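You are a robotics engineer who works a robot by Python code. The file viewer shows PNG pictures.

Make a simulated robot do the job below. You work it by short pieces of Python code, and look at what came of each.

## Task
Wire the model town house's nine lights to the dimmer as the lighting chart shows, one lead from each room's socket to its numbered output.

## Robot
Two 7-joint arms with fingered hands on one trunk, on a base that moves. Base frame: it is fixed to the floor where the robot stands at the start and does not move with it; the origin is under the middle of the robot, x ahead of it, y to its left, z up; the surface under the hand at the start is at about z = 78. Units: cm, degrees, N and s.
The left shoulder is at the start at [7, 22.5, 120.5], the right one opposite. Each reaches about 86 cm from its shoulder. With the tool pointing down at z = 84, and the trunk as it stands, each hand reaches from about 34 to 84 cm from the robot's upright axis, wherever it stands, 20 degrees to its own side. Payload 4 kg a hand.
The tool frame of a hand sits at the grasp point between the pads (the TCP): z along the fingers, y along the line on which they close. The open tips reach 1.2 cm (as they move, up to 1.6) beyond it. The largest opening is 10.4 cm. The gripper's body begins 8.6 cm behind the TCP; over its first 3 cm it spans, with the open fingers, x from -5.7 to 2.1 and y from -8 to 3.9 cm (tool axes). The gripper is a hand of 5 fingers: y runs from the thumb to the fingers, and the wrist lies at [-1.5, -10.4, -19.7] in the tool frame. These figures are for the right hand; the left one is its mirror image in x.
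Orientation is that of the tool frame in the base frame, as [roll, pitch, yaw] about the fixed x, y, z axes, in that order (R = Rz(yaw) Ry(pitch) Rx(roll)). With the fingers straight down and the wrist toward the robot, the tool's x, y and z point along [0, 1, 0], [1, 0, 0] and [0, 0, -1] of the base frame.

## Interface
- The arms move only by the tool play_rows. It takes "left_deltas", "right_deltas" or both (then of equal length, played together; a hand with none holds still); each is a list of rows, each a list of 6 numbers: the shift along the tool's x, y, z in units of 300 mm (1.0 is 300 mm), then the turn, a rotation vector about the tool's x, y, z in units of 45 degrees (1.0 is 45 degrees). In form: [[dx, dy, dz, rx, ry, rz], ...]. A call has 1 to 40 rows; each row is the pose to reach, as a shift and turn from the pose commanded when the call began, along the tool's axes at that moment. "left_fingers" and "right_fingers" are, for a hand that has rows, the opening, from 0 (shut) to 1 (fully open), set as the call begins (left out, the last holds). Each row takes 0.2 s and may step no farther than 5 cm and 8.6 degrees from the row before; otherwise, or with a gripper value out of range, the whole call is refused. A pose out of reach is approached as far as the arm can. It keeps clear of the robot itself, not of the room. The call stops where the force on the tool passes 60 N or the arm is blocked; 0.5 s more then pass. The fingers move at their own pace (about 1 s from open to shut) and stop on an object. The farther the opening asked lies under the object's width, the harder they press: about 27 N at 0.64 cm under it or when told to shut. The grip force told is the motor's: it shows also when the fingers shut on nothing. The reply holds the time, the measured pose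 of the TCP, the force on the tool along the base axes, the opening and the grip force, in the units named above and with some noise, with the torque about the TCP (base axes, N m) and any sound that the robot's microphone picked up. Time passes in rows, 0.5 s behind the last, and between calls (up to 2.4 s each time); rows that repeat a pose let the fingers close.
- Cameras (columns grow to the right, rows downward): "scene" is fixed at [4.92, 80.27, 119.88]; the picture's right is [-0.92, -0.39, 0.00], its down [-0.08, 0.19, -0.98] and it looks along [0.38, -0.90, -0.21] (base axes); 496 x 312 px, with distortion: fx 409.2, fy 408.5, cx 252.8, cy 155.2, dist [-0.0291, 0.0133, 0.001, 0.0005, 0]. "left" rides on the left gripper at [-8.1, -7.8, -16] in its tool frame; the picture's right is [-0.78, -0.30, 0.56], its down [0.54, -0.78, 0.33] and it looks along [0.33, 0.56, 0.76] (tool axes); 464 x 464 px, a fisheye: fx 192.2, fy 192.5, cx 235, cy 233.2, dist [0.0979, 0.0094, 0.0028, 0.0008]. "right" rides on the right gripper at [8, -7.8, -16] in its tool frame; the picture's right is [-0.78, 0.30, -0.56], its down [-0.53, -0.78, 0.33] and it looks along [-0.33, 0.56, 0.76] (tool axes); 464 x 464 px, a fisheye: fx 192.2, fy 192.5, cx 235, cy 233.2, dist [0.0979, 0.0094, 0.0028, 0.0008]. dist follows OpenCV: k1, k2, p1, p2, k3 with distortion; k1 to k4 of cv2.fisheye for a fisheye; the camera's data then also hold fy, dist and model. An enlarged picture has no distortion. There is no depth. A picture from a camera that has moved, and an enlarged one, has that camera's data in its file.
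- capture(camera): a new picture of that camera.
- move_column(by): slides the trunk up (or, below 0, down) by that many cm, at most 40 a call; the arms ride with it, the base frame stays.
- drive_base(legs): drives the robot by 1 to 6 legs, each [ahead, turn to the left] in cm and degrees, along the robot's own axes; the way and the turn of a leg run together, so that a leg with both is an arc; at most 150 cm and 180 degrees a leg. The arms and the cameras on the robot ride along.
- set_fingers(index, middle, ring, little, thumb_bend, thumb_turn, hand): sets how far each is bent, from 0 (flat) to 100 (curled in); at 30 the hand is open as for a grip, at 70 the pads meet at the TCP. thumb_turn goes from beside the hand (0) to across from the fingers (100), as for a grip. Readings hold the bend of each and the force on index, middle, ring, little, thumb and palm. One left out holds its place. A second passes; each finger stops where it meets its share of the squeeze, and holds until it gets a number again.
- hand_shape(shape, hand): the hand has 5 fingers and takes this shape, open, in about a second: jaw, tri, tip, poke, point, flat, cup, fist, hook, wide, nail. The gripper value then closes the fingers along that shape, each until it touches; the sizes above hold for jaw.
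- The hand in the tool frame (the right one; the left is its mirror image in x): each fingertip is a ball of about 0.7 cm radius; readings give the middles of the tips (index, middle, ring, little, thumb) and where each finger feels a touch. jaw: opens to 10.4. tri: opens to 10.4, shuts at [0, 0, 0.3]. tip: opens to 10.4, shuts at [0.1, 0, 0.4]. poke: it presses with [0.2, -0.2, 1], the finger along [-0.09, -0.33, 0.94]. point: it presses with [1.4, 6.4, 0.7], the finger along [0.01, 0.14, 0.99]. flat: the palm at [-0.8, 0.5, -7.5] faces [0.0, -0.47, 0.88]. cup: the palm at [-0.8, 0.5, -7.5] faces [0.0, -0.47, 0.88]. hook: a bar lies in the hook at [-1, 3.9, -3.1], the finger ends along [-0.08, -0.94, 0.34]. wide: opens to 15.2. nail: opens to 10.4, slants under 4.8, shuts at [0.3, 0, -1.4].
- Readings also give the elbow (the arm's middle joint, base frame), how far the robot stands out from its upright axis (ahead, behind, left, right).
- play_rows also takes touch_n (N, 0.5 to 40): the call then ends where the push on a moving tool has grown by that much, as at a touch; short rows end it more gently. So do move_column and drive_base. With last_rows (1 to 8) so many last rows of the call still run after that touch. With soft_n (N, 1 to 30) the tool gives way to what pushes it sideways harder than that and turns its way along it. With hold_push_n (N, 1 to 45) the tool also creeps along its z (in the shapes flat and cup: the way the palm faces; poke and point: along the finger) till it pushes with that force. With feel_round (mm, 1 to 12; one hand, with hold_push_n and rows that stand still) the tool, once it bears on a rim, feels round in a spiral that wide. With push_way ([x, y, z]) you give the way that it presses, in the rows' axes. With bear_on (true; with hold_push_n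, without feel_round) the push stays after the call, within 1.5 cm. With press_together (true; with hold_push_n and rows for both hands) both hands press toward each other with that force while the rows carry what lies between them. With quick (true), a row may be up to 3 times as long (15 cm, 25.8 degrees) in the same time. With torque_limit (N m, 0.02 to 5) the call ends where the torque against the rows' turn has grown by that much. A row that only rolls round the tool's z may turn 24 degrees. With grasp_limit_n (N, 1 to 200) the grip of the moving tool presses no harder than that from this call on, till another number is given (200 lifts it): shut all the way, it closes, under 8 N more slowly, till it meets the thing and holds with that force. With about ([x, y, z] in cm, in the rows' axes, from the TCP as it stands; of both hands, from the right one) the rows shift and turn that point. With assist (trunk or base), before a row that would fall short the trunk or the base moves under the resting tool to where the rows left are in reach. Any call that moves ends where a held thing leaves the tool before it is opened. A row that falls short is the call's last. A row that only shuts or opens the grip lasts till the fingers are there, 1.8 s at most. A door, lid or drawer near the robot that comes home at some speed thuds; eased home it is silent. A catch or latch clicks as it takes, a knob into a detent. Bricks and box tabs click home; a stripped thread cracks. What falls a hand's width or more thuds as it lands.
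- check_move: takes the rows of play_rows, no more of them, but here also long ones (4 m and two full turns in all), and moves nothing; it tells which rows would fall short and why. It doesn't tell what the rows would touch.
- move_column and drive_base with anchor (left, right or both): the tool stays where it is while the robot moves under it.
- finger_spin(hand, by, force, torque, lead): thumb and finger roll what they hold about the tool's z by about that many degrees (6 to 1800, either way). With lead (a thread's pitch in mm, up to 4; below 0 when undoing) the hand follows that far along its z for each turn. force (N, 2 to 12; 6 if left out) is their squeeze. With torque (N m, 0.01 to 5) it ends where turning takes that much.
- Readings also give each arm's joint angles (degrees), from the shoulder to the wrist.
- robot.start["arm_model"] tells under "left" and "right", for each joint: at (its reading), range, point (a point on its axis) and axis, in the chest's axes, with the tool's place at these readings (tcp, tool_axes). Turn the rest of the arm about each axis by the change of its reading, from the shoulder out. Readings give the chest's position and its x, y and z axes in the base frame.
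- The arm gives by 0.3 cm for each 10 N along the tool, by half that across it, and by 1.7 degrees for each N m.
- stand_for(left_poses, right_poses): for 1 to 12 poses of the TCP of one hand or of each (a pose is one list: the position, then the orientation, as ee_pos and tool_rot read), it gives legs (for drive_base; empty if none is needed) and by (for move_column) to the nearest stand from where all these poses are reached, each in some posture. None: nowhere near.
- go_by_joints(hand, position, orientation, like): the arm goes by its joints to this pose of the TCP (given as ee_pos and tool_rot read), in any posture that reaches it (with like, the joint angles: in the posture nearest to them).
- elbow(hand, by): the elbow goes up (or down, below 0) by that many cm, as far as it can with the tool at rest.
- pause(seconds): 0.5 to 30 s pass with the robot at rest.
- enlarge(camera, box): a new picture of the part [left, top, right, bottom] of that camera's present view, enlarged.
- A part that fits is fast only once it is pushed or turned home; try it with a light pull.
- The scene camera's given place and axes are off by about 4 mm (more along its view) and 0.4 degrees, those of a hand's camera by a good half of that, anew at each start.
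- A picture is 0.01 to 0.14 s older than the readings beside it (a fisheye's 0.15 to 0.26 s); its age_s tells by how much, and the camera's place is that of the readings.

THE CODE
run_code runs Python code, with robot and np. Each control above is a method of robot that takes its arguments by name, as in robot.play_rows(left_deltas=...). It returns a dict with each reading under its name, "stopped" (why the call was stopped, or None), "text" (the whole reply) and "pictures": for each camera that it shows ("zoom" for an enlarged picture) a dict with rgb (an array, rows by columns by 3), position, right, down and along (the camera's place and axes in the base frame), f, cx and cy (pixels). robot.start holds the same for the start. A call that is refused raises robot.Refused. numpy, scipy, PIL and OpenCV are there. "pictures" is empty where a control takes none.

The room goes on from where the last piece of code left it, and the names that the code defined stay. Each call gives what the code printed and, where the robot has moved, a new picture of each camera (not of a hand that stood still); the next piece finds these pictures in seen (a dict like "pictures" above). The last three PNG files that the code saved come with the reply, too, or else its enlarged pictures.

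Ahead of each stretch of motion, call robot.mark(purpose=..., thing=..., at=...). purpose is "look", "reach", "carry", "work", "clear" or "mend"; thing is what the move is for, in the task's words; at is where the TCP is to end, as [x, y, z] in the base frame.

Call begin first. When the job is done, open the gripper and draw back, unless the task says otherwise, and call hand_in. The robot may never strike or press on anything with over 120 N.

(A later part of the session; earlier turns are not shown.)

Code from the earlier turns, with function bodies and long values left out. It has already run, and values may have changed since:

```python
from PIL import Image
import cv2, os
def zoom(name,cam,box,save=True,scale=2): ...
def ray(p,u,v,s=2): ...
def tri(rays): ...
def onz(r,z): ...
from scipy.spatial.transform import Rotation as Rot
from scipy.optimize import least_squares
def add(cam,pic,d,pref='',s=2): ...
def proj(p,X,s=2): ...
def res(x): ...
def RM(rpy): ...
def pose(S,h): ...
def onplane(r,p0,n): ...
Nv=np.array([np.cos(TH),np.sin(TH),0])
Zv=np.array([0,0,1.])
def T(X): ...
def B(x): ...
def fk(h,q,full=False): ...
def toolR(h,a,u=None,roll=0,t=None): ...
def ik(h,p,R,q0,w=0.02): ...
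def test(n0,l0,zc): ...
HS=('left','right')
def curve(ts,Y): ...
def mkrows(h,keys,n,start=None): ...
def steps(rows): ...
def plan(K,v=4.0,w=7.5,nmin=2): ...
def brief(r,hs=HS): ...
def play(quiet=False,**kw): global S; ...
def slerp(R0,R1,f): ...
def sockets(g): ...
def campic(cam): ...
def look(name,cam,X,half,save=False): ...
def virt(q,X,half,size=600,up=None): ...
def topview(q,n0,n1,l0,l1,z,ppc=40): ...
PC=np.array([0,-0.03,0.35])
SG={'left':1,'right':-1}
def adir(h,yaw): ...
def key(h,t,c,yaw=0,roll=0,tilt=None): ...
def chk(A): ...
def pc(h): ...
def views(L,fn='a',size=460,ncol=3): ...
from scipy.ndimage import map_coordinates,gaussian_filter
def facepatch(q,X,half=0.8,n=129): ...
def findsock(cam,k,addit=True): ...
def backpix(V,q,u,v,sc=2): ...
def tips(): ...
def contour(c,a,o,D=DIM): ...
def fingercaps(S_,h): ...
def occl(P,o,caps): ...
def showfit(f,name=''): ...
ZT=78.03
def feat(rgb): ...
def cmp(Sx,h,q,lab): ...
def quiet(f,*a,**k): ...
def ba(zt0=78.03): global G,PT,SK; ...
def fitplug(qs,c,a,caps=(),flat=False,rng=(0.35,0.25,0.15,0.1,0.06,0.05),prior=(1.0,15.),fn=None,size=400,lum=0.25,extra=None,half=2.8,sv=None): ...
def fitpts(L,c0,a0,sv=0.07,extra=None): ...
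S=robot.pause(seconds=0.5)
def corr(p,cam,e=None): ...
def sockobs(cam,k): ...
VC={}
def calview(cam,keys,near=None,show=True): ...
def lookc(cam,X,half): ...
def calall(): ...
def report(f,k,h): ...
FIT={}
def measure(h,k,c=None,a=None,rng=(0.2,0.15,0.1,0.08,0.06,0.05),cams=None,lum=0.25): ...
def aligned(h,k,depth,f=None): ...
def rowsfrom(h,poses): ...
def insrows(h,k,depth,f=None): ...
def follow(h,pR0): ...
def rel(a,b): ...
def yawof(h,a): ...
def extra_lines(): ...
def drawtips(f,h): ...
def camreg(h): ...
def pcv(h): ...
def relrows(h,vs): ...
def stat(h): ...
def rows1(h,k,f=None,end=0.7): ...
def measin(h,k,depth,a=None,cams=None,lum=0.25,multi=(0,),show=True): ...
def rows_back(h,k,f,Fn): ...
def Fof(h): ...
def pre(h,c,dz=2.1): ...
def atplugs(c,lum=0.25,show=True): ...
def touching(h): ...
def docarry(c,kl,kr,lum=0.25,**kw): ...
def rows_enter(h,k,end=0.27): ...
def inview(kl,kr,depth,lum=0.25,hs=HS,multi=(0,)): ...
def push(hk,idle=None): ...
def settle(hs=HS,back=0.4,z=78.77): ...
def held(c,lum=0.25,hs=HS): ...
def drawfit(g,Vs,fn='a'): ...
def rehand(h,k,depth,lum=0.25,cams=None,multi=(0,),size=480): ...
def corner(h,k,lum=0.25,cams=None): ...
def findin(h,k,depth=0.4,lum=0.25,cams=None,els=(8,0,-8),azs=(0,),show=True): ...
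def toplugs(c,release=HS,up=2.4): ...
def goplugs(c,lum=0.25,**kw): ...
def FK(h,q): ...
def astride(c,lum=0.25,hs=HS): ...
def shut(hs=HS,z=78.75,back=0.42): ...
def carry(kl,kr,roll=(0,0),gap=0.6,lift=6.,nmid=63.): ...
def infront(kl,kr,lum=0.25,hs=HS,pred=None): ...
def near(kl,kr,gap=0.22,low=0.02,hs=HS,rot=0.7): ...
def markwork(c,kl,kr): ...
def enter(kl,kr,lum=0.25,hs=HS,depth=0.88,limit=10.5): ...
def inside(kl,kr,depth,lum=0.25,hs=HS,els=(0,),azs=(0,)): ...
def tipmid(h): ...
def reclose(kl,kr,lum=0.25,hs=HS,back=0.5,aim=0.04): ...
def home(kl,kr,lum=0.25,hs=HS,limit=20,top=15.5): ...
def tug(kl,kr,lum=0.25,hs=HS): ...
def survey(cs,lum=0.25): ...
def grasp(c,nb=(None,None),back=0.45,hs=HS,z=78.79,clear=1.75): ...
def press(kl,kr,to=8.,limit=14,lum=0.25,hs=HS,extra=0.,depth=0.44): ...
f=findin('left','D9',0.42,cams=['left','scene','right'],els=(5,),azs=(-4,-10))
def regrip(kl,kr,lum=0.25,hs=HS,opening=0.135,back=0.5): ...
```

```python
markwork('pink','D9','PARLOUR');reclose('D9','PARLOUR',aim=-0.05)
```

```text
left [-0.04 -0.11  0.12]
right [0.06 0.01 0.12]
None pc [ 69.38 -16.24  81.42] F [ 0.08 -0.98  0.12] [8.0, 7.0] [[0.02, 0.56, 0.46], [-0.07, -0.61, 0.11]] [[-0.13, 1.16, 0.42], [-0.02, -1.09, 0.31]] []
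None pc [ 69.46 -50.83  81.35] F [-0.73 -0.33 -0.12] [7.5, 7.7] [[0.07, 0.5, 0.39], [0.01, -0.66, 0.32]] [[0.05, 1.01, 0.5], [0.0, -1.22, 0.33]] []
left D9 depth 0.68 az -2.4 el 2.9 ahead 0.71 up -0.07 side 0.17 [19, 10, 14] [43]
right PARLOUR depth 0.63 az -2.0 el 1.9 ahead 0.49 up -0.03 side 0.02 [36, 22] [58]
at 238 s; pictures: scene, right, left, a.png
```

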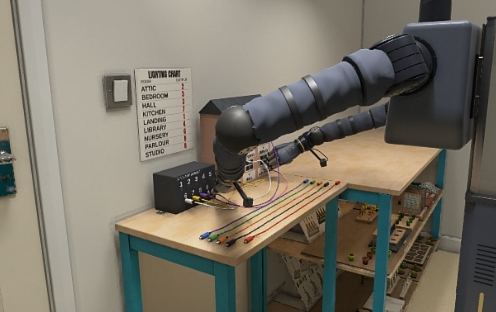

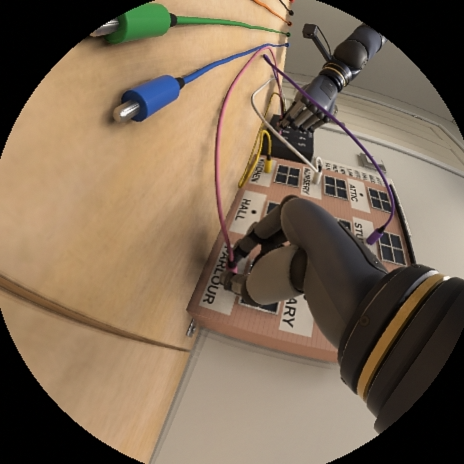

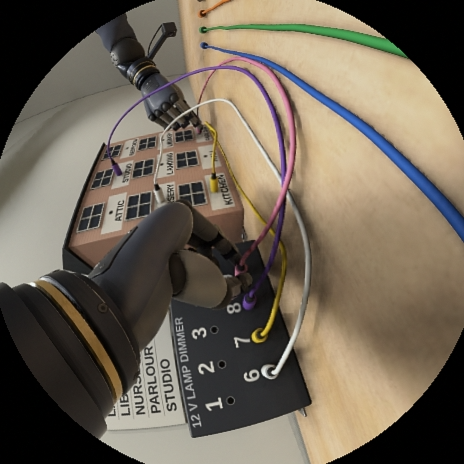

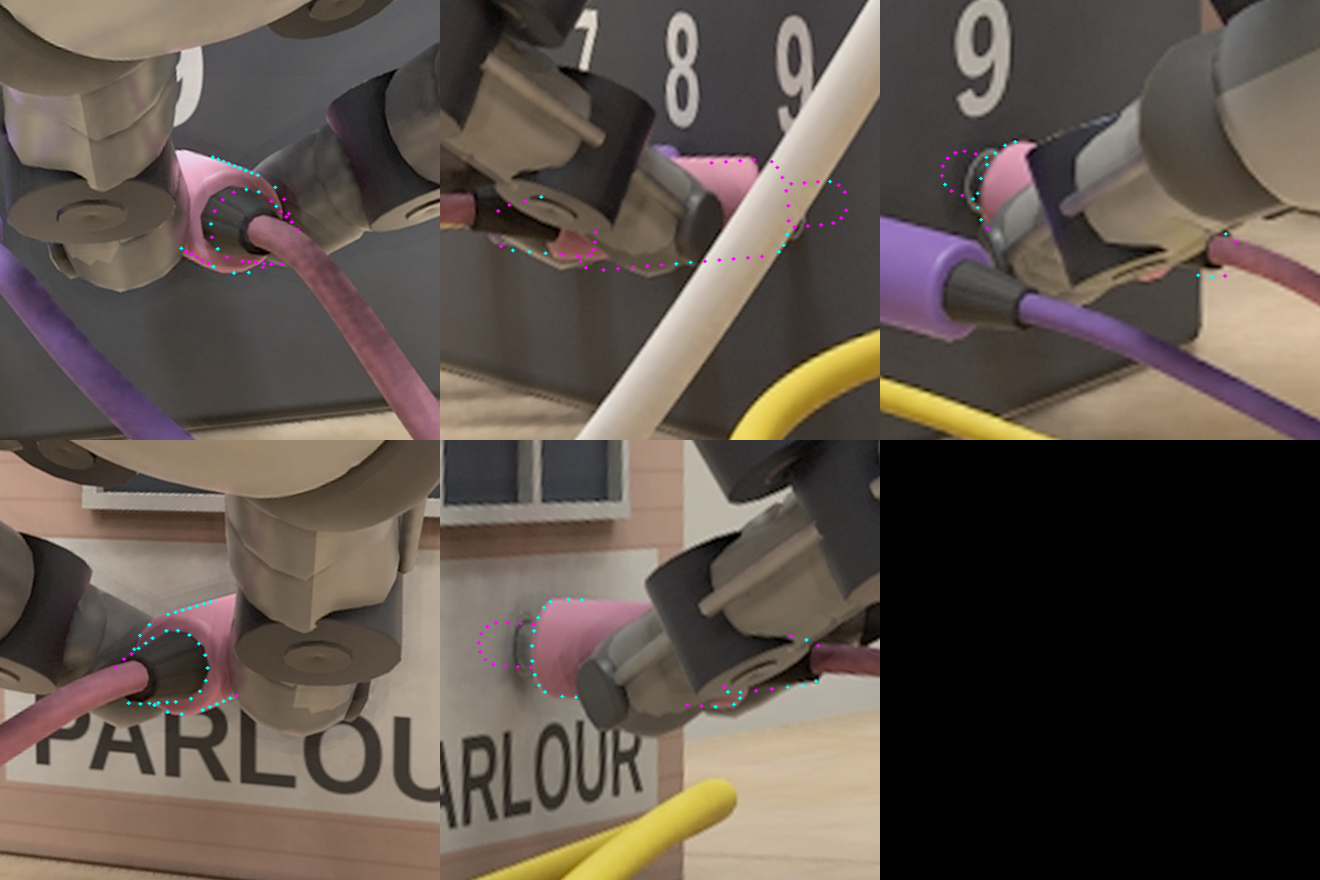

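```python
f=findin('left','D9',(0.3,0.38),cams=['left','right','scene'],els=(1,3),azs=(-5,));Image.fromarray(np.hstack(f['ims'])).save('a.png')
```

```text
left D9 depth 0.36 az -6.1 el 0.3 ahead 0.39 up 0.03 side 0.02 [40, 18, 4] [60, 60, 62, 61]
at 238 s; pictures: a.png
```

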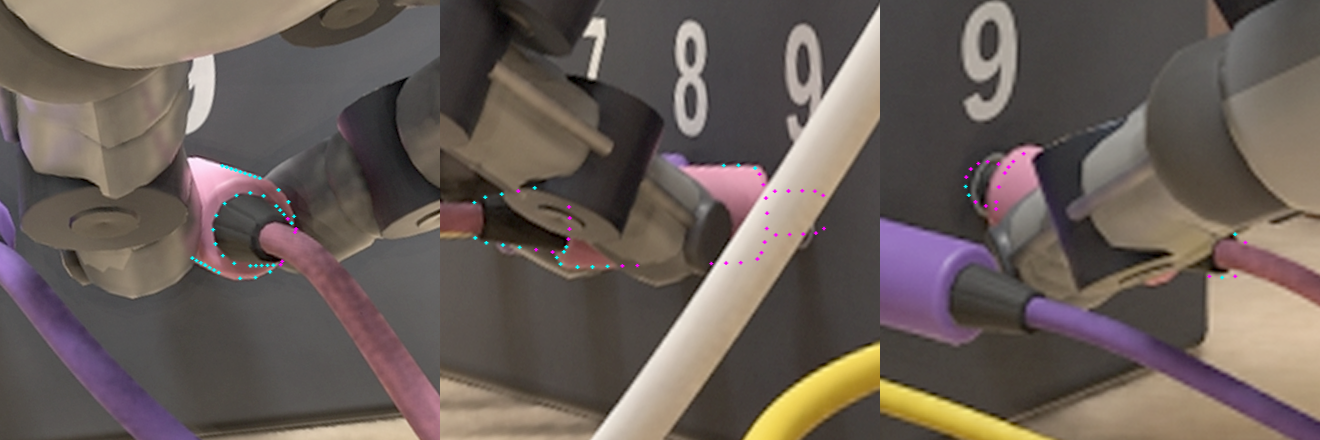

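```python
press('D9','PARLOUR',to=7,limit=15,depth=(0.4,0.62))
```

```text
None pc [ 69.62 -16.38  81.35] F [-6.63 -0.39  0.3 ] [16.1, 15.3] [[-0.14, 0.52, 0.45], [-0.12, -0.63, 0.32]] [[-0.09, 1.03, 0.46], [-0.13, -1.14, 0.16]] []
None pc [ 69.59 -50.92  81.51] F [-7.43  0.18  0.1 ] [16.9, 16.5] [[0.15, 0.51, 0.46], [-0.04, -0.58, 0.32]] [[0.23, 0.87, 0.5], [0.13, -1.14, 0.32]] []
left D9 depth 0.30 az -3.2 el 1.3 ahead 0.22 up 0.03 side -0.05 [39, 12, 9] [60, 58]
right PARLOUR depth 0.61 az -2.3 el -0.9 ahead 0.34 up 0.04 side 0.02 [36, 21] [57, 57]
at 239 s; pictures: scene, a.png
```

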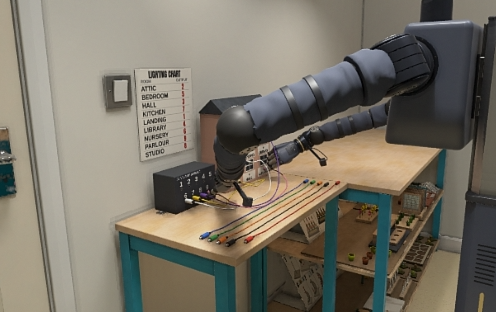

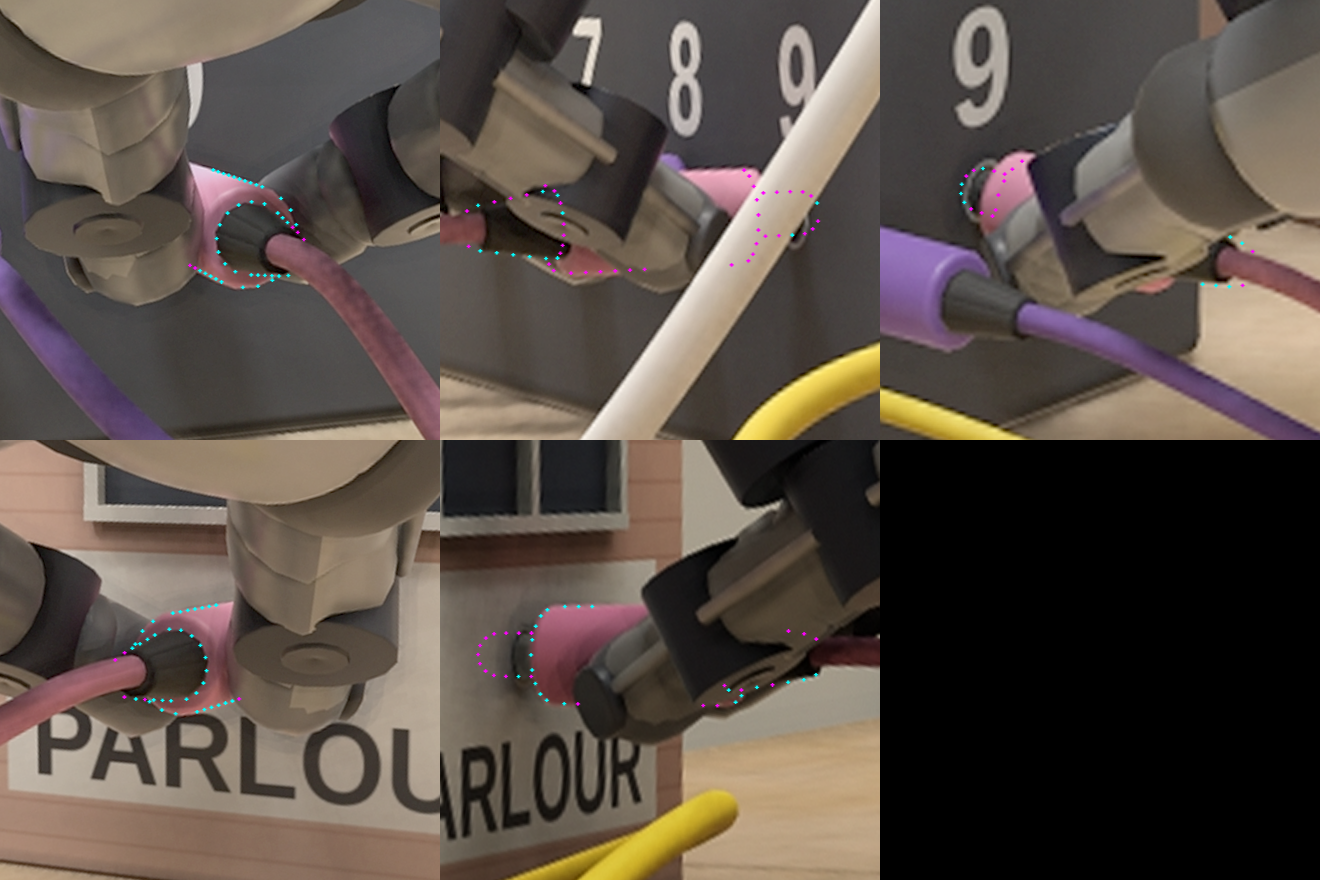

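```python
def home(kl,kr,lum=0.25,hs=HS,limit=19,top=15.):
    kw={}
    for h in hs:
        f=FIT[h];a=T(f['a']);L_=1.85+f['ahead'];go=(top-max(0,-Fof(h)[0]))*0.097
        cor=np.array([0,np.clip(a[1]*L_*0.45,-.15,.15),np.clip(a[2]*L_*0.7,-.3,0.3 if f['up']>-0.2 else 0.0)+np.clip((f['up']+0.13)*0.5,-0.08,0.09)])
        kw[h]=(cor,go)
    n=int(np.clip(max(v[1] for v in kw.values())/0.2+1,4,9));ws=(np.arange(1,n+1)/n)**1.2
    play(quiet=True,**{h+'_deltas':relrows(h,[cor*min(1,(i+1)/2)+np.array([go,SG[h]*0.07*go,0])*w for i,w in enumerate(ws)]) for h,(cor,go) in kw.items()},grasp_limit_n=limit)
    for h in hs:stat(h)
    inside(kl,kr,(1.0,0.55),lum,hs)
home('D9','PARLOUR')
```

```text
None pc [ 70.11 -16.45  81.29] F [-10.85  -1.2   -0.4 ] [20.7, 19.2] [[-0.09, 0.59, 0.43], [-0.17, -0.48, 0.09]] [[-0.09, 1.03, 0.46], [-0.17, -0.97, 0.25]] ['heard: snap, snap']
None pc [ 70.02 -50.74  81.55] F [-11.05   1.81  -2.7 ] [21.6, 19.6] [[0.09, 0.47, 0.4], [0.25, -0.69, 0.21]] [[0.04, 0.83, 0.4], [0.35, -1.17, 0.29]] ['heard: snap, snap']
left D9 depth 1.03 az 2.1 el -1.0 ahead 0.28 up -0.04 side 0.01 [33, 21, 9] [63, 52]
right PARLOUR depth 1.02 az -2.8 el -1.2 ahead 0.26 up -0.02 side -0.05 [34, 23] [57, 42]
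at 240 s; pictures: scene, right, left, a.png
```

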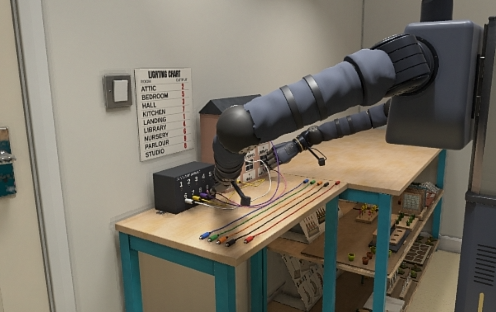

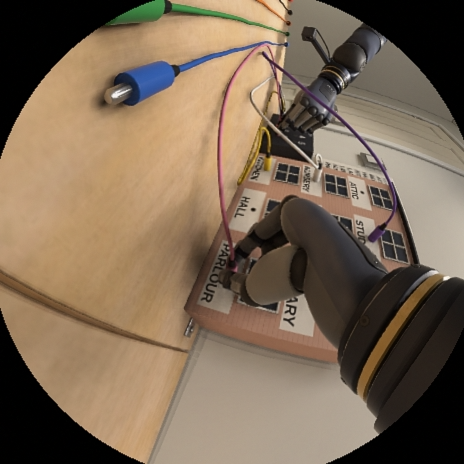

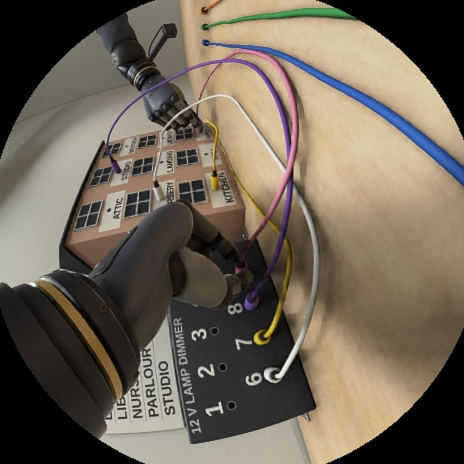

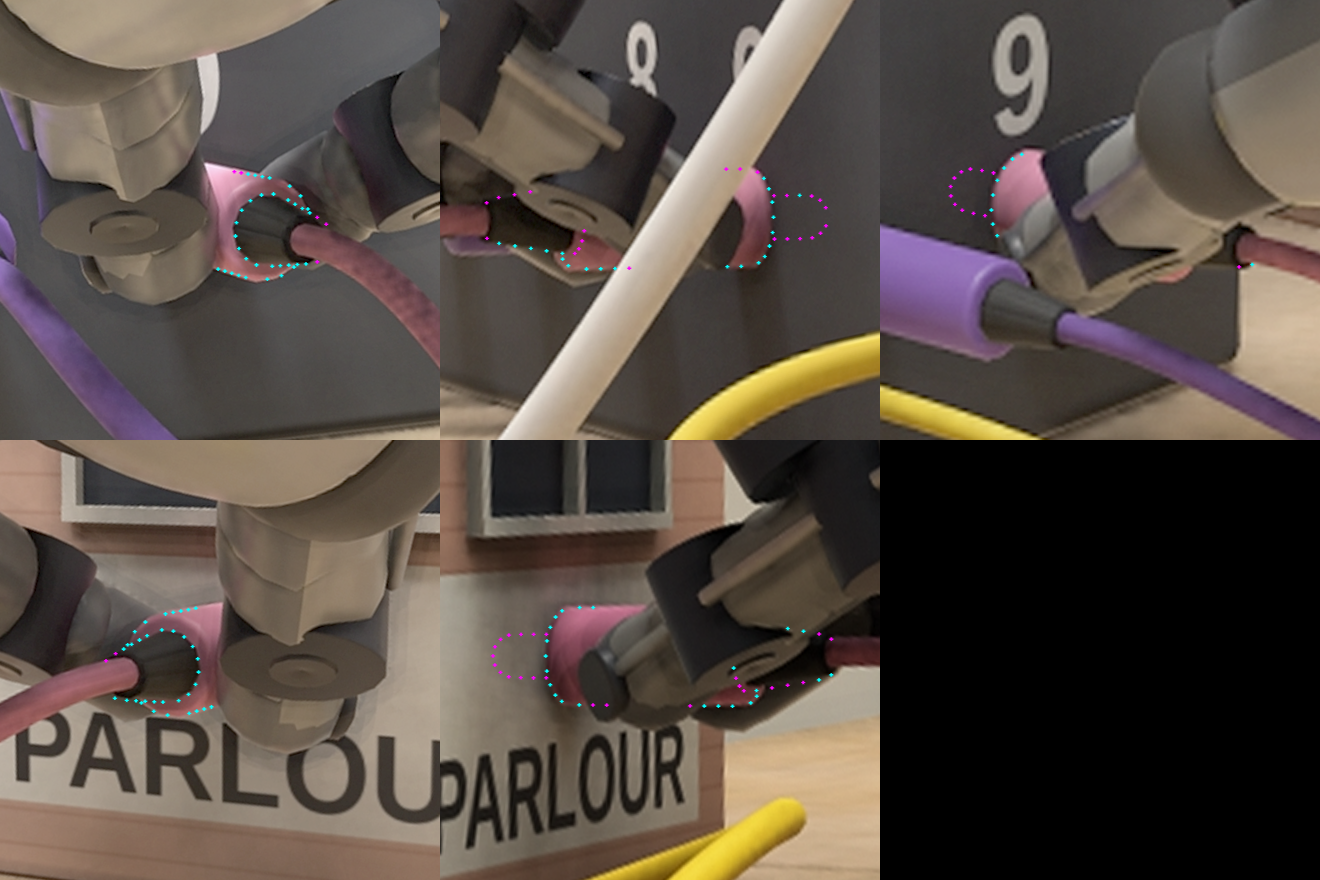

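```python
def unload(hs=HS):
    kw={}
    for h in hs:
        Fh=Fof(h);go=-max(0,-Fh[0]-2.0)*0.08;kw[h+'_deltas']=relrows(h,[[go*w,0,0.05*w] for w in(0.55,1)])
    play(quiet=True,**kw,grasp_limit_n=12)
    for h in hs:stat(h)
unload();quiet(calall)
X=B([62,-32,88]);QC={}
def wide(cam):
    q=robot.capture(camera=cam)['pictures'][cam];q['cam']=cam;q['vc'],q['sv']=VC.get(cam,(np.zeros(6),0.1));return q
ims=[]
for cam,half in(('scene',22),('left',22),('right',24)):
    q=lookc(cam,X,half*1.2) if cam=='scene' else wide(cam);QC[cam]=virt(q,X,half,600);ims.append(QC[cam]['rgb'])
Image.fromarray(np.hstack(ims)).save('a.png')
```

```text
None pc [ 70.02 -16.25  81.35] F [-3.45  0.64 -0.5 ] [10.9, 12.1] [[-0.55, 0.57, 0.39], [-0.19, -0.45, 0.26]] [[-0.81, 0.87, 0.52], [0.02, -1.04, 0.13]] []
None pc [ 69.93 -51.19  81.49] F [-0.66 -3.35 -2.3 ] [9.6, 12.0] [[0.8, 0.52, -0.13], [0.03, -0.41, 0.27]] [[1.05, 0.51, 0.42], [-0.04, -0.96, 0.18]] []
at 241 s; pictures: scene, right, a.png
```

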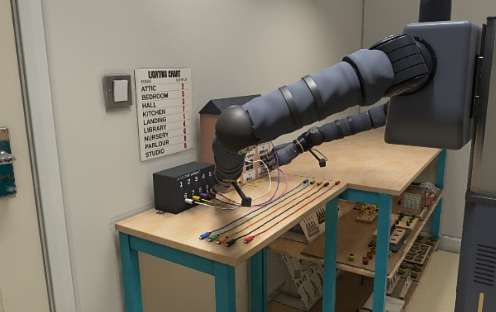

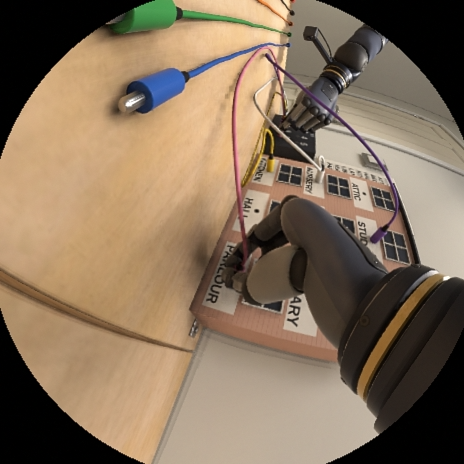

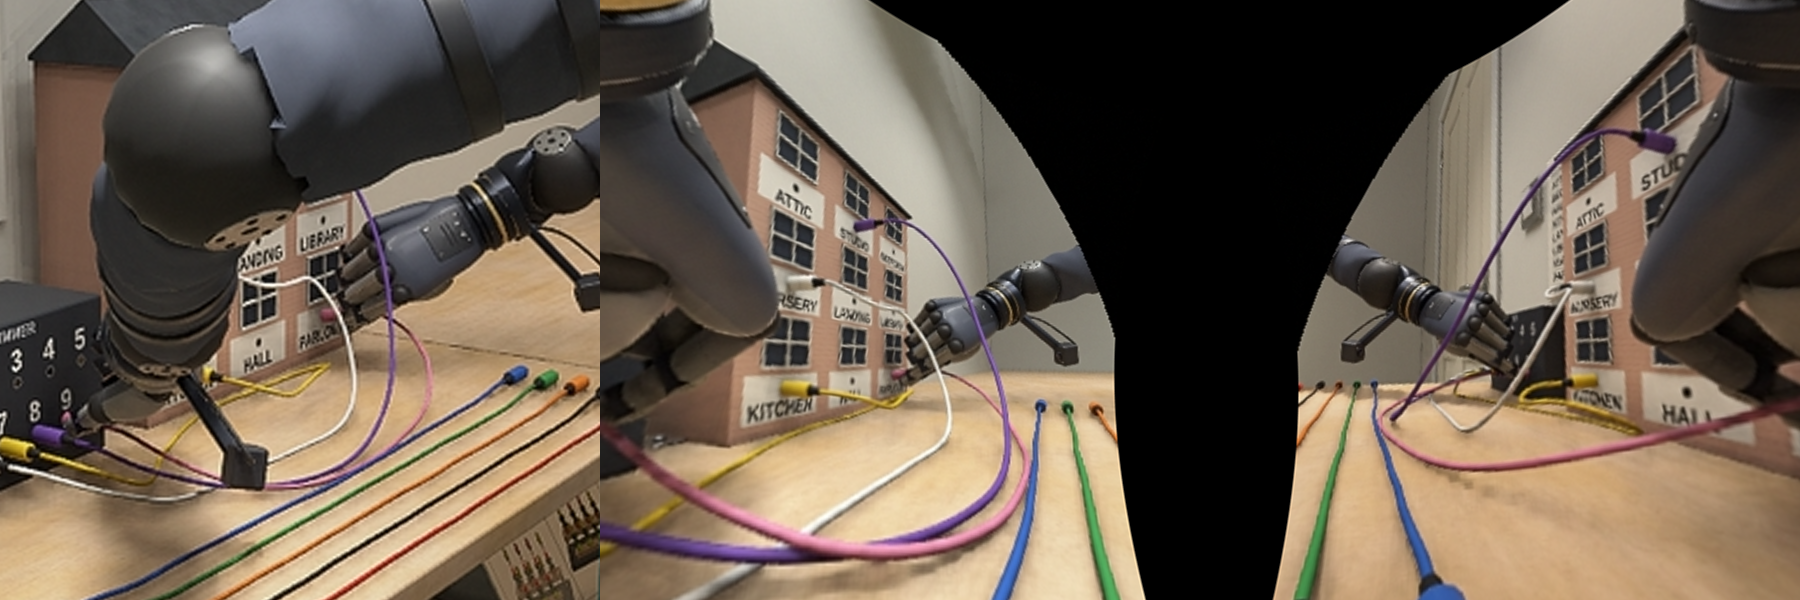

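```python
from scipy.interpolate import CubicSpline
from scipy.ndimage import distance_transform_edt
def cmask(im,c):
    hsv=cv2.cvtColor(im,cv2.COLOR_RGB2HSV).astype(int);H,Sa,V=hsv[...,0],hsv[...,1],hsv[...,2]
    if c=='purple':return (H>125)&(H<155)&(Sa>70)
    if c=='pink':return (H>160)&(H<179)&(Sa>70)&(V>70)
    if c=='blue':return (H>100)&(H<120)&(Sa>130)
    if c=='green':return (H>45)&(H<80)&(Sa>90)
    if c=='yellow':return (H>20)&(H<32)&(Sa>170)
    if c=='white':
        g=cv2.GaussianBlur(Sa.astype(np.float32),(0,0),4);return (Sa<55)&(V>110)&(g-Sa>12)
def trace(c,k0,k1,init,QC=QC,L=54.2):
    e0=T(SK[k0])-[3.4,0,0];e1=T(SK[k1])-[3.4,0,0];D=[distance_transform_edt(~cmask(V['rgb'],c)) for V in QC.values()]
    def curve(x,n=80):
        P=np.vstack([e0,x.reshape(-1,3),e1]);s=np.r_[0,np.cumsum(np.linalg.norm(np.diff(P,axis=0),axis=1))]
        return CubicSpline(s,P,bc_type=((1,[-1,0,0]),(1,[1,0,0])))(np.linspace(0,s[-1],n))
    x=np.array(init,float).ravel()
    for sc in(25,10,4):
        def res(x):
            C=curve(x);r=[[(np.linalg.norm(np.diff(C,axis=0),axis=1).sum()-L)/0.5],np.diff(C,2,axis=0).ravel()*3,np.minimum(C[:,2]-78.2,0)*5]
            for V,d in zip(QC.values(),D):
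                u=proj(V,B(C),1);z=map_coordinates(d,[u[:,1],u[:,0]],order=1,mode='nearest');r.append(np.sqrt(np.log1p((z/sc)**2))*1.5)
            return np.concatenate(r)
        x=least_squares(res,x,max_nfev=40).x
    return curve(x)
CB={}
CB['white']=trace('white','D6','NURSERY',[[62,-10,79.5],[59.5,-18,78.3],[59,-29,78.3],[60,-36,82],[62,-36,88]])
CB['purple']=trace('purple','D8','STUDIO',[[60,-16,80],[55,-24,78.7],[55,-33,81],[58,-39,89],[63,-41,96.5]])
CB['pink']=trace('pink','D9','PARLOUR',[[60,-18,80],[55,-24,79],[54.5,-33,78.3],[56,-42,78.3],[61,-49,79.5]])
def showcables(QC=QC,fn='a'):
    ims=[]
    for V in QC.values():
        im=V['rgb'].copy()
        for c in CB:
            for u in proj(V,B(CB[c]),1):cv2.circle(im,(int(u[0]),int(u[1])),1,(0,255,255),-1)
        ims.append(im)
    Image.fromarray(np.hstack(ims)).save(fn+'.png')
showcables()
for c in CB:print(c,CB[c][::6].round(1).tolist())
```

```text
white [[68.0, -6.3, 81.2], [64.2, -7.5, 80.7], [61.0, -10.4, 79.6], [59.4, -14.1, 78.6], [59.5, -18.0, 78.3], [59.3, -21.8, 78.4], [58.8, -25.7, 78.6], [58.6, -29.6, 78.6], [58.8, -33.4, 78.8], [60.1, -36.9, 80.8], [61.9, -38.9, 84.1], [63.5, -37.6, 87.1], [65.0, -33.7, 89.1], [67.4, -31.0, 89.8]]
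purple [[68.0, -13.1, 81.2], [64.1, -12.5, 80.5], [60.2, -14.1, 79.7], [57.0, -17.1, 79.0], [55.2, -20.9, 78.4], [54.4, -25.0, 78.2], [54.5, -28.9, 78.9], [55.1, -32.3, 80.7], [56.2, -35.1, 83.4], [57.5, -37.4, 86.7], [59.1, -39.2, 90.1], [61.1, -40.4, 93.4], [63.8, -41.0, 96.4], [67.4, -40.9, 98.2]]
pink [[68.0, -16.5, 81.2], [63.8, -16.1, 80.8], [59.8, -15.9, 79.7], [56.7, -17.4, 78.7], [54.9, -21.0, 78.2], [53.7, -25.0, 78.2], [53.3, -28.9, 78.4], [53.8, -32.8, 78.4], [55.0, -36.6, 78.2], [56.3, -40.4, 78.4], [57.4, -44.1, 79.4], [59.6, -47.4, 80.4], [63.2, -49.8, 81.1], [67.3, -50.9, 81.4]]
at 241 s; pictures: a.png
```

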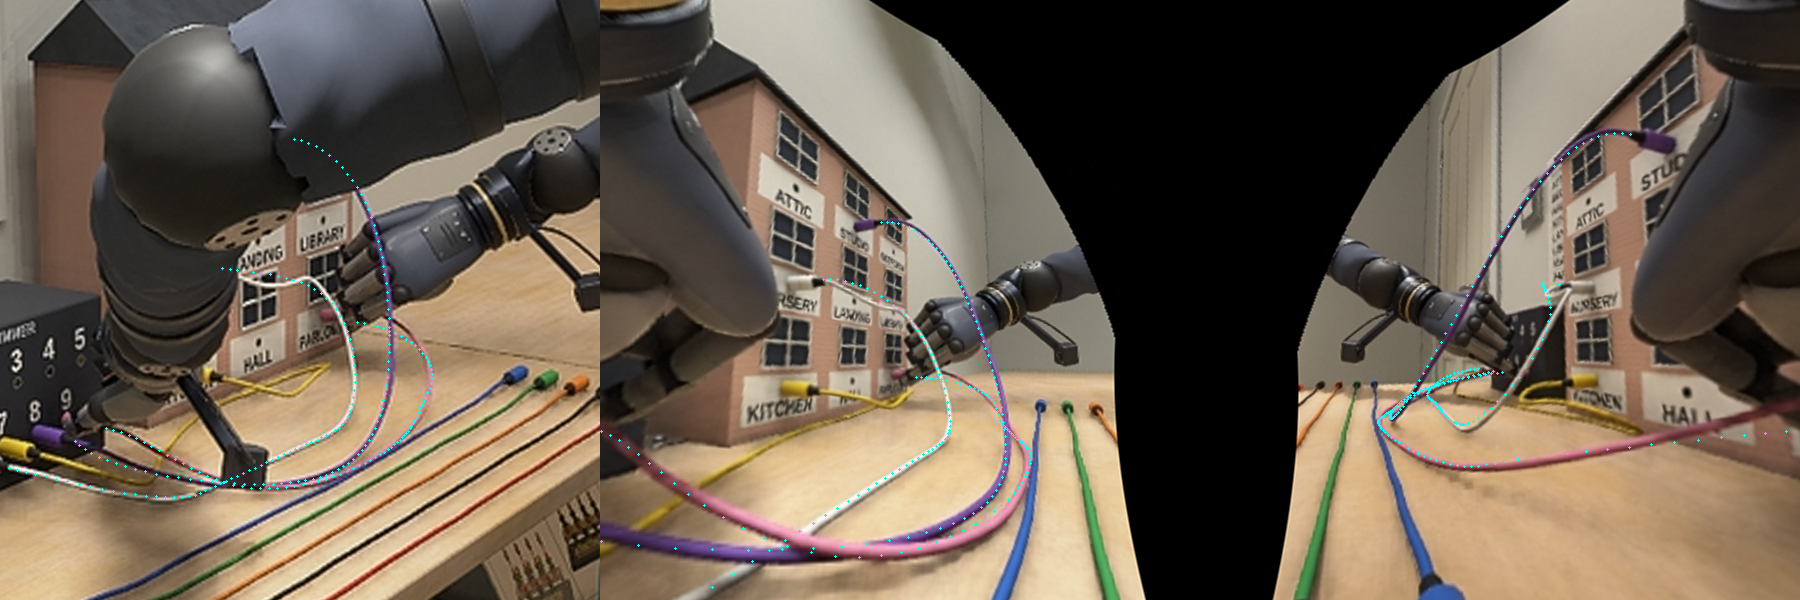

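```python
goplugs('blue')
for h in HS:print(S[h+'_joint angles'])
```

```text
21 rows; every row is in reach
None pc [53.97  6.09 81.  ] F [0.21 0.54 0.  ] [0.0, 0.0] [] [[-0.14, 1.53, 0.34], [-0.05, -1.48, 0.16]] []
None pc [ 53.81 -51.45  81.03] F [ 0.03 -0.81  0.3 ] [0.1, 0.0] [] [[0.04, 1.54, 0.45], [0.01, -1.57, 0.23]] []
left c [53.81  6.59 78.61] az 90.4 el 0.4 sd [0.03 0.04 0.01 0.33 0.21] [54, 53] 0.17
   sh [-0.01 -0.01 -0.02 -0.04] moved [0.05 0.04 0.  ] vc 0.025
right c [ 53.78 -52.03  78.61] az -90.0 el 0.4 sd [0.03 0.08 0.01 0.32 0.22] [64, 16] 0.27
   sh [ 0.    0.   -0.01 -0.01] moved [ 0.02 -0.02 -0.  ] vc 0.025
[55.1, 45.0, -96.2, 107.3, 2.9, -104.9, 55.6]
[68.4, 26.2, -112.1, 99.6, 16.0, -107.1, 65.1]
at 247 s; pictures: scene, right, left, a.png
```

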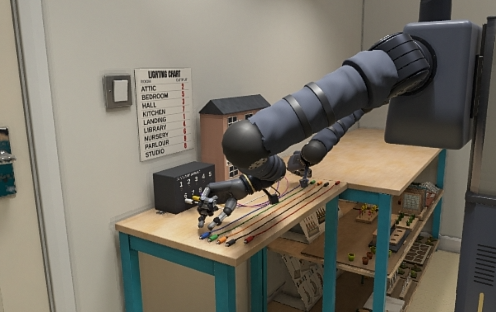

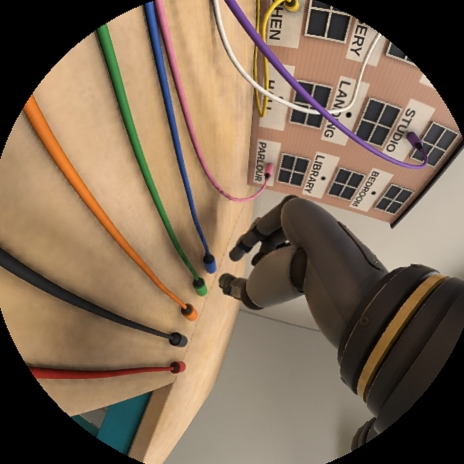

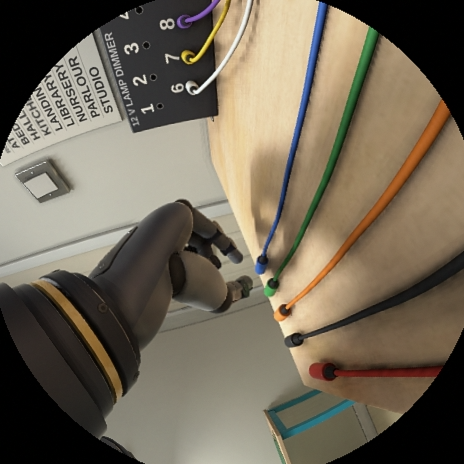

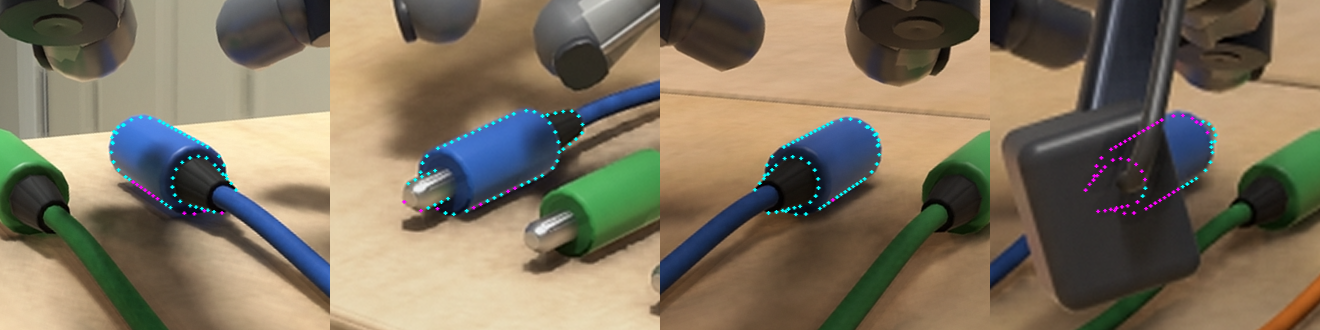

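```python
grasp('blue',('green','green'));astride('blue')
```

```text
left D 2.75 y0 0.13 y1 0.50
right D 2.73 y0 0.14 y1 0.52
None pc [54.47  6.23 78.83] F [ 0.02 -0.1   0.1 ] [0.1, 0.1] [] [[-0.14, 1.53, 0.34], [0.04, -1.61, 0.25]] []
None pc [ 54.47 -51.42  78.9 ] F [-0.23 -0.44  0.5 ] [0.1, 0.0] [] [[0.04, 1.54, 0.45], [0.01, -1.57, 0.23]] []
left pinch z 78.97 ahead 0.42 side -0.20 yaw diff 2.6 moved [ 0.44  0.01 -0.  ] [40, 30] touch False
right pinch z 78.92 ahead 0.40 side -0.10 yaw diff 1.5 moved [0.38 0.04 0.  ] [33, 8] touch False
at 249 s; pictures: scene, right, left, a.png
```

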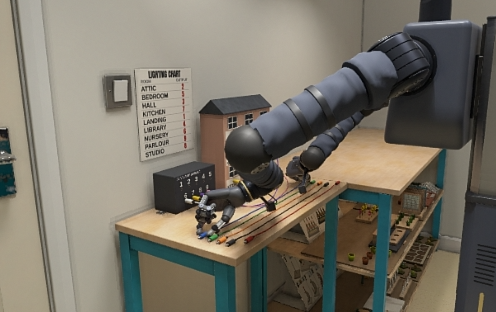

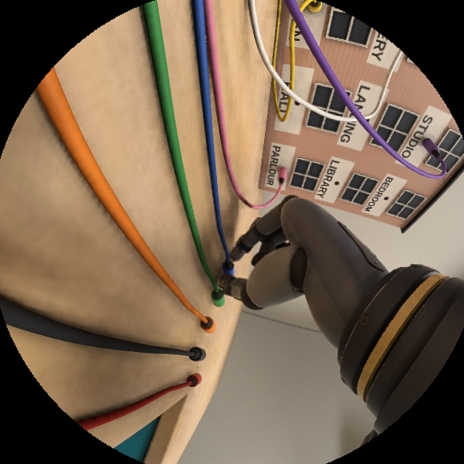

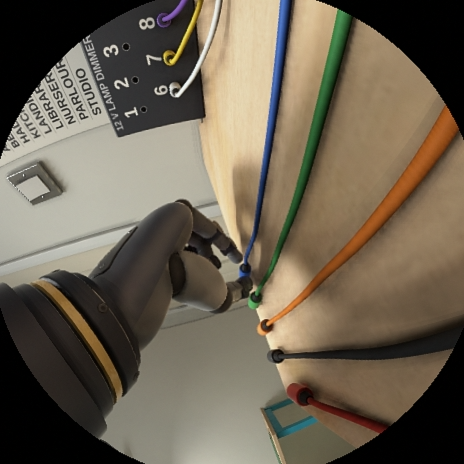

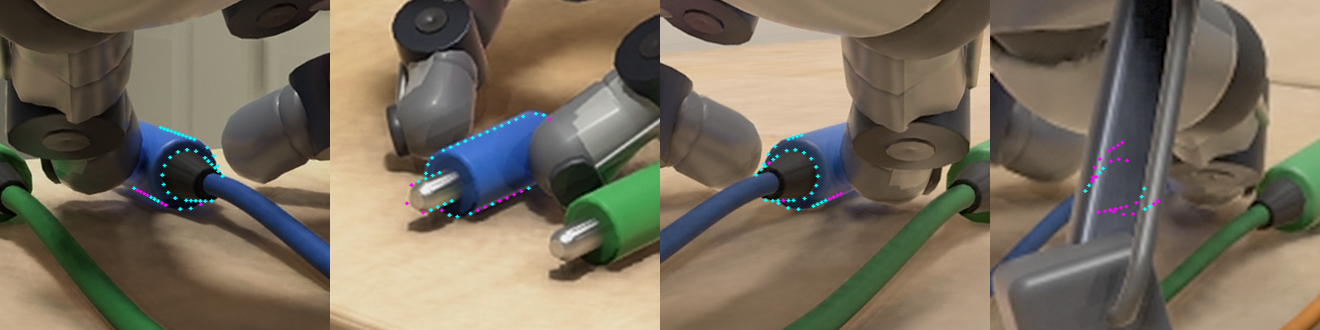

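```python
shut(z=78.73,back=0.45);held('blue')
```

```text
None pc [54.51  6.2  78.8 ] F [ 0.72 -0.31  3.01] [8.4, 4.5] [[-0.27, 0.8, 0.83], [-0.01, -0.7, 0.43]] [[-0.11, 0.99, 0.47], [0.01, -1.19, 0.29]] []
None pc [ 54.3  -51.51  78.75] F [0.53 0.1  2.71] [7.6, 4.6] [[0.26, 0.97, 0.83], [-0.04, -0.5, 0.45]] [[0.13, 1.3, 0.41], [-0.12, -1.07, 0.24]] []
left ahead 0.42 side -0.06 up -0.20 yaw diff -0.1 [38, 29]
right ahead 0.42 side 0.23 up -0.21 yaw diff 1.1 [40, 9]
at 250 s; pictures: scene, right, left, a.png
```

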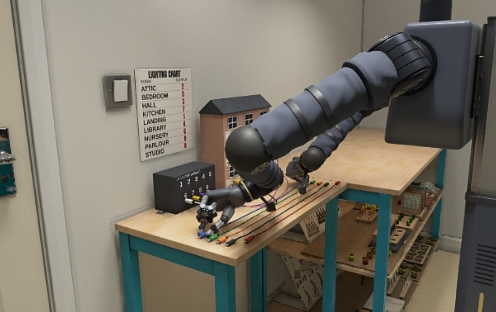

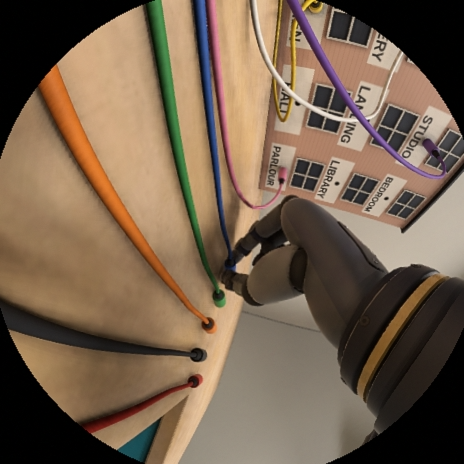

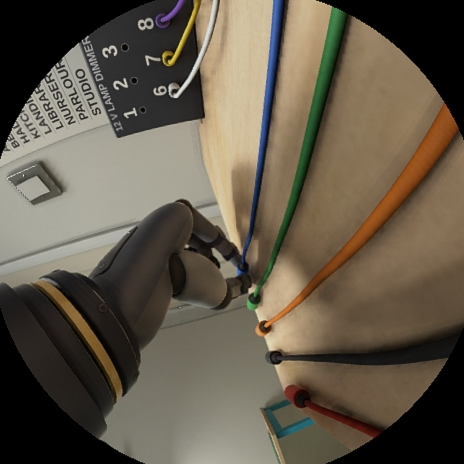

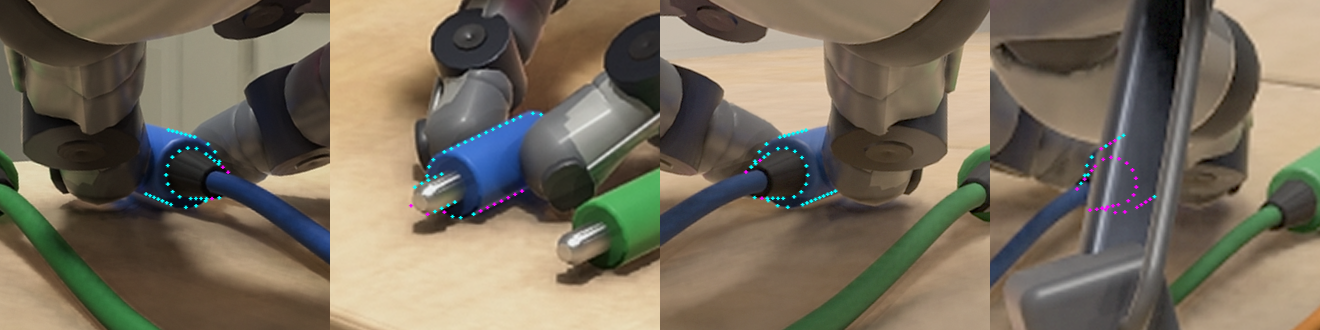

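```python
def handcaps(h):
    m=1 if h=='right' else -1
    C=[((0.1,1.2,0.4),(0.15,2.4,-0.6),0.7),((0.15,2.4,-0.6),(0.4,4.1,-2.9),0.9),((0.4,4.1,-2.9),(0.7,3.1,-7.9),1.0),((0,-1.3,0.3),(0,-2.1,-1.75),0.85),((0,-2.1,-1.75),(0,-3,-5.2),1.0),((0,-3,-5.2),(-0.5,-4.5,-10),1.8)]
    for x,pip,mcp in((-1.1,(4.0,-3.3),(3.2,-8.1)),(-2.8,(3.9,-3.8),(2.9,-8.5)),(-4.4,(3.4,-5.0),(2.4,-9.0))):
        C+=[((x,)+pip,(x,)+mcp,1.0),((x,)+pip,(x,pip[0]-2.8,pip[1]+0.3),0.9),((x,)+mcp,(-1.5+0.5*(x+1.5),-4.5,-14.5),1.4)]
    C+=[((0.7,3.1,-7.9),(-0.4,-4.5,-14.5),1.4),((-1.5,-6,-15.5),(-1.5,-12,-21.5),3.4),((8,-7.8,-16),(8,-7.8,-16.1),1.9),((8,-7.8,-16),(1,-9,-18.5),0.7)]
    return [(np.array(a)*[m,1,1],np.array(b)*[m,1,1],r) for a,b,r in C]
SEATED=['D6','D7','D8','D9','KITCHEN','NURSERY','STUDIO','PARLOUR']
def clearance(h,p,R,skip=()):
    out={}
    obs={c:(B(CB[c]),0.2) for c in CB if c not in skip}
    obs.update({k:(SK[k]-np.outer(np.linspace(0.5,2.9,6),Nv),0.55) for k in SEATED if k not in skip})
    for name,(P,r0) in obs.items():
        Q=(P-p)@R;best=(9e9,None)
        for i,(a,b,r) in enumerate(handcaps(h)):
            t=np.clip((Q-a)@(b-a)/((b-a)@(b-a)),0,1);d=np.linalg.norm(Q-a-t[:,None]*(b-a),axis=1).min()-r-r0
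            best=min(best,(d,i))
        out[name]=best
    ends=[(T(p+R@x),r,i) for i,(a,b,r) in enumerate(handcaps(h)) for x in(a,b)]
    out['table']=min((x[2]-r-ZT,i) for x,r,i in ends if i>3)
    out['face']=min((71.45-x[0]-r,i) for x,r,i in ends if i not in(0,3))
    return out
def rowposes(h,rows):
    p0,R0=pose(S,h);return [(p0+R0@np.array(r[:3])*30,R0@Rot.from_rotvec(np.radians(np.array(r[3:])*45)).as_matrix()) for r in rows]
def clearpath(A,lim=0.8,skip=()):
    for h in HS:
        if h+'_deltas' not in A:continue
        W={}
        for j,(p,R) in enumerate(rowposes(h,A[h+'_deltas'])):
            for k,(d,i) in clearance(h,p,R,skip).items():
                if d<W.get(k,(9e9,))[0]:W[k]=(round(float(d),1),'part',i,'row',j+1)
        print(h,{k:v for k,v in W.items() if v[0]<lim})
K=carry('D2','ATTIC',roll=(6,0))
h='right';c0=T(pc(h));e=T(K[h][-1][1]+K[h][-1][2]@PC);ye=yawof(h,K[h][-1][2][:,2]);print(e,ye)
K[h]=[K[h][0],key(h,0.45,[56.5,-48,93.5],42),key(h,0.68,[61,-40.5,99.6],72),key(h,0.86,[e[0]-2.0,e[1]-1.6,e[2]+0.5],ye-3),K[h][-1]]
A=plan(K,v=3.8,w=8.3);chk(A);clearpath(A,1.5)
```

```text
[ 68.28 -31.12  98.47] 89.20850513896308
22 rows; every row is in reach
left {'table': (1.4, 'part', 4, 'row', 1)}
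right {'pink': (0.3, 'part', 2, 'row', 1), 'table': (1.2, 'part', 4, 'row', 1)}
at 250 s; pictures: scene, 5822_zoom.png, 5823_zoom.png, 5824_zoom.png
```

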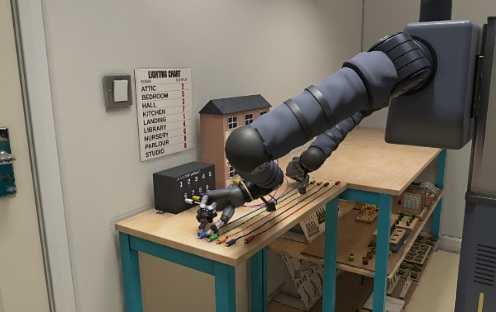

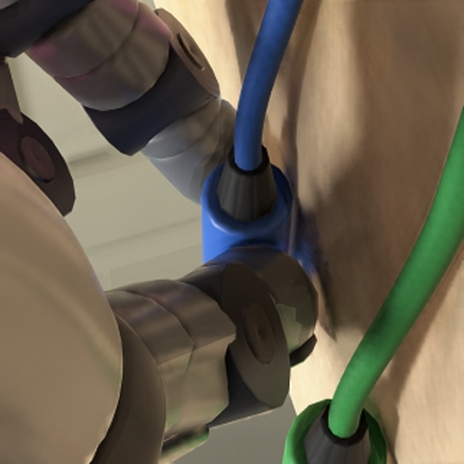

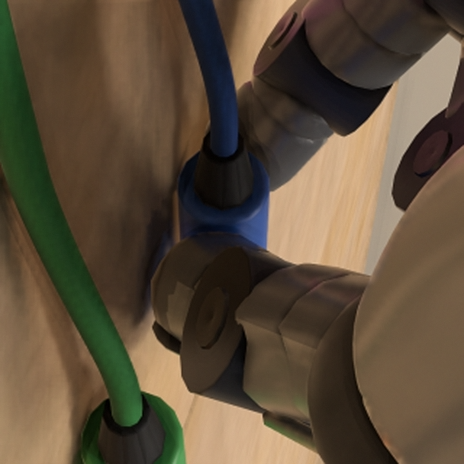

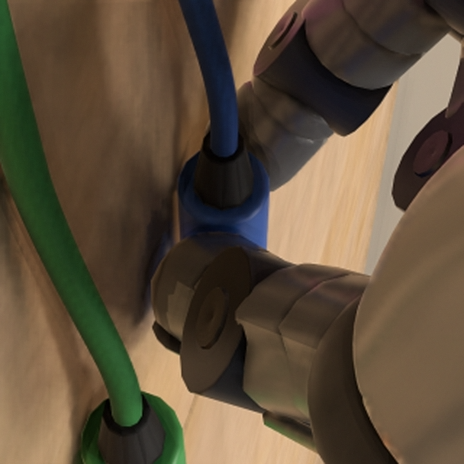

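```python
def slack(A):
    Ps={h:rowposes(h,A[h+'_deltas']) for h in HS}
    d0=np.linalg.norm(pc('left')-pc('right'));d=[np.linalg.norm(a[0]+a[1]@PC-b[0]-b[1]@PC)-d0 for a,b in zip(Ps['left'],Ps['right'])];print('span change',np.round(d[:8],1));return max(d)<0.1
def docarry(c,kl,kr,K,lum=0.25):
    A=plan(K,v=3.8,w=8.3)
    if chk(A) and slack(A):
        robot.mark(purpose='carry',thing='%s lead to output %s and the %s socket'%(c,kl[1],kr.capitalize()),at=K['right'][-1][1].tolist())
        play(quiet=True,**A,left_fingers=0,right_fingers=0,grasp_limit_n=8)
        for h in HS:stat(h);print(S[h+'_joint angles'])
        infront(kl,kr,lum)
docarry('blue','D2','ATTIC',K)
```

```text
22 rows; every row is in reach
span change [ 0.  -0.1 -0.3 -0.8 -1.6 -2.5 -3.6 -4.8]
None pc [68.1  -8.08 85.3 ] F [-0.13 -0.43 -0.2 ] [3.9, 3.9] [[-0.21, 0.49, 0.5], [-0.19, -0.61, 0.45]] [[-0.11, 0.99, 0.47], [0.01, -1.19, 0.29]] []
[59.3, 55.8, -88.9, 93.0, -36.3, 0.6, 44.0]
None pc [ 68.32 -31.39  98.29] F [-0.15  0.28 -0.2 ] [3.7, 3.8] [[0.22, 0.55, 0.45], [0.15, -0.59, 0.35]] [[0.11, 1.16, 0.34], [0.07, -1.1, 0.26]] []
[101.5, 30.9, -121.2, 100.4, 14.3, -18.3, 24.0]
left D2 tip->socket [0.88, -0.06, 0.03] az 3.4 el 2.3 ahead 0.37 up -0.18 side -0.10 [38, 14, 3] sh [-0.    0.   -0.   -0.    0.   -0.01] [0.025, 0.025, 0.035]
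right ATTIC tip->socket [0.73, 0.13, 0.2] az 1.1 el 0.9 ahead 0.31 up -0.33 side 0.14 [43, 42] sh [-0.   -0.    0.    0.01] [0.025, 0.025]
at 255 s; pictures: scene, right, left, a.png
```

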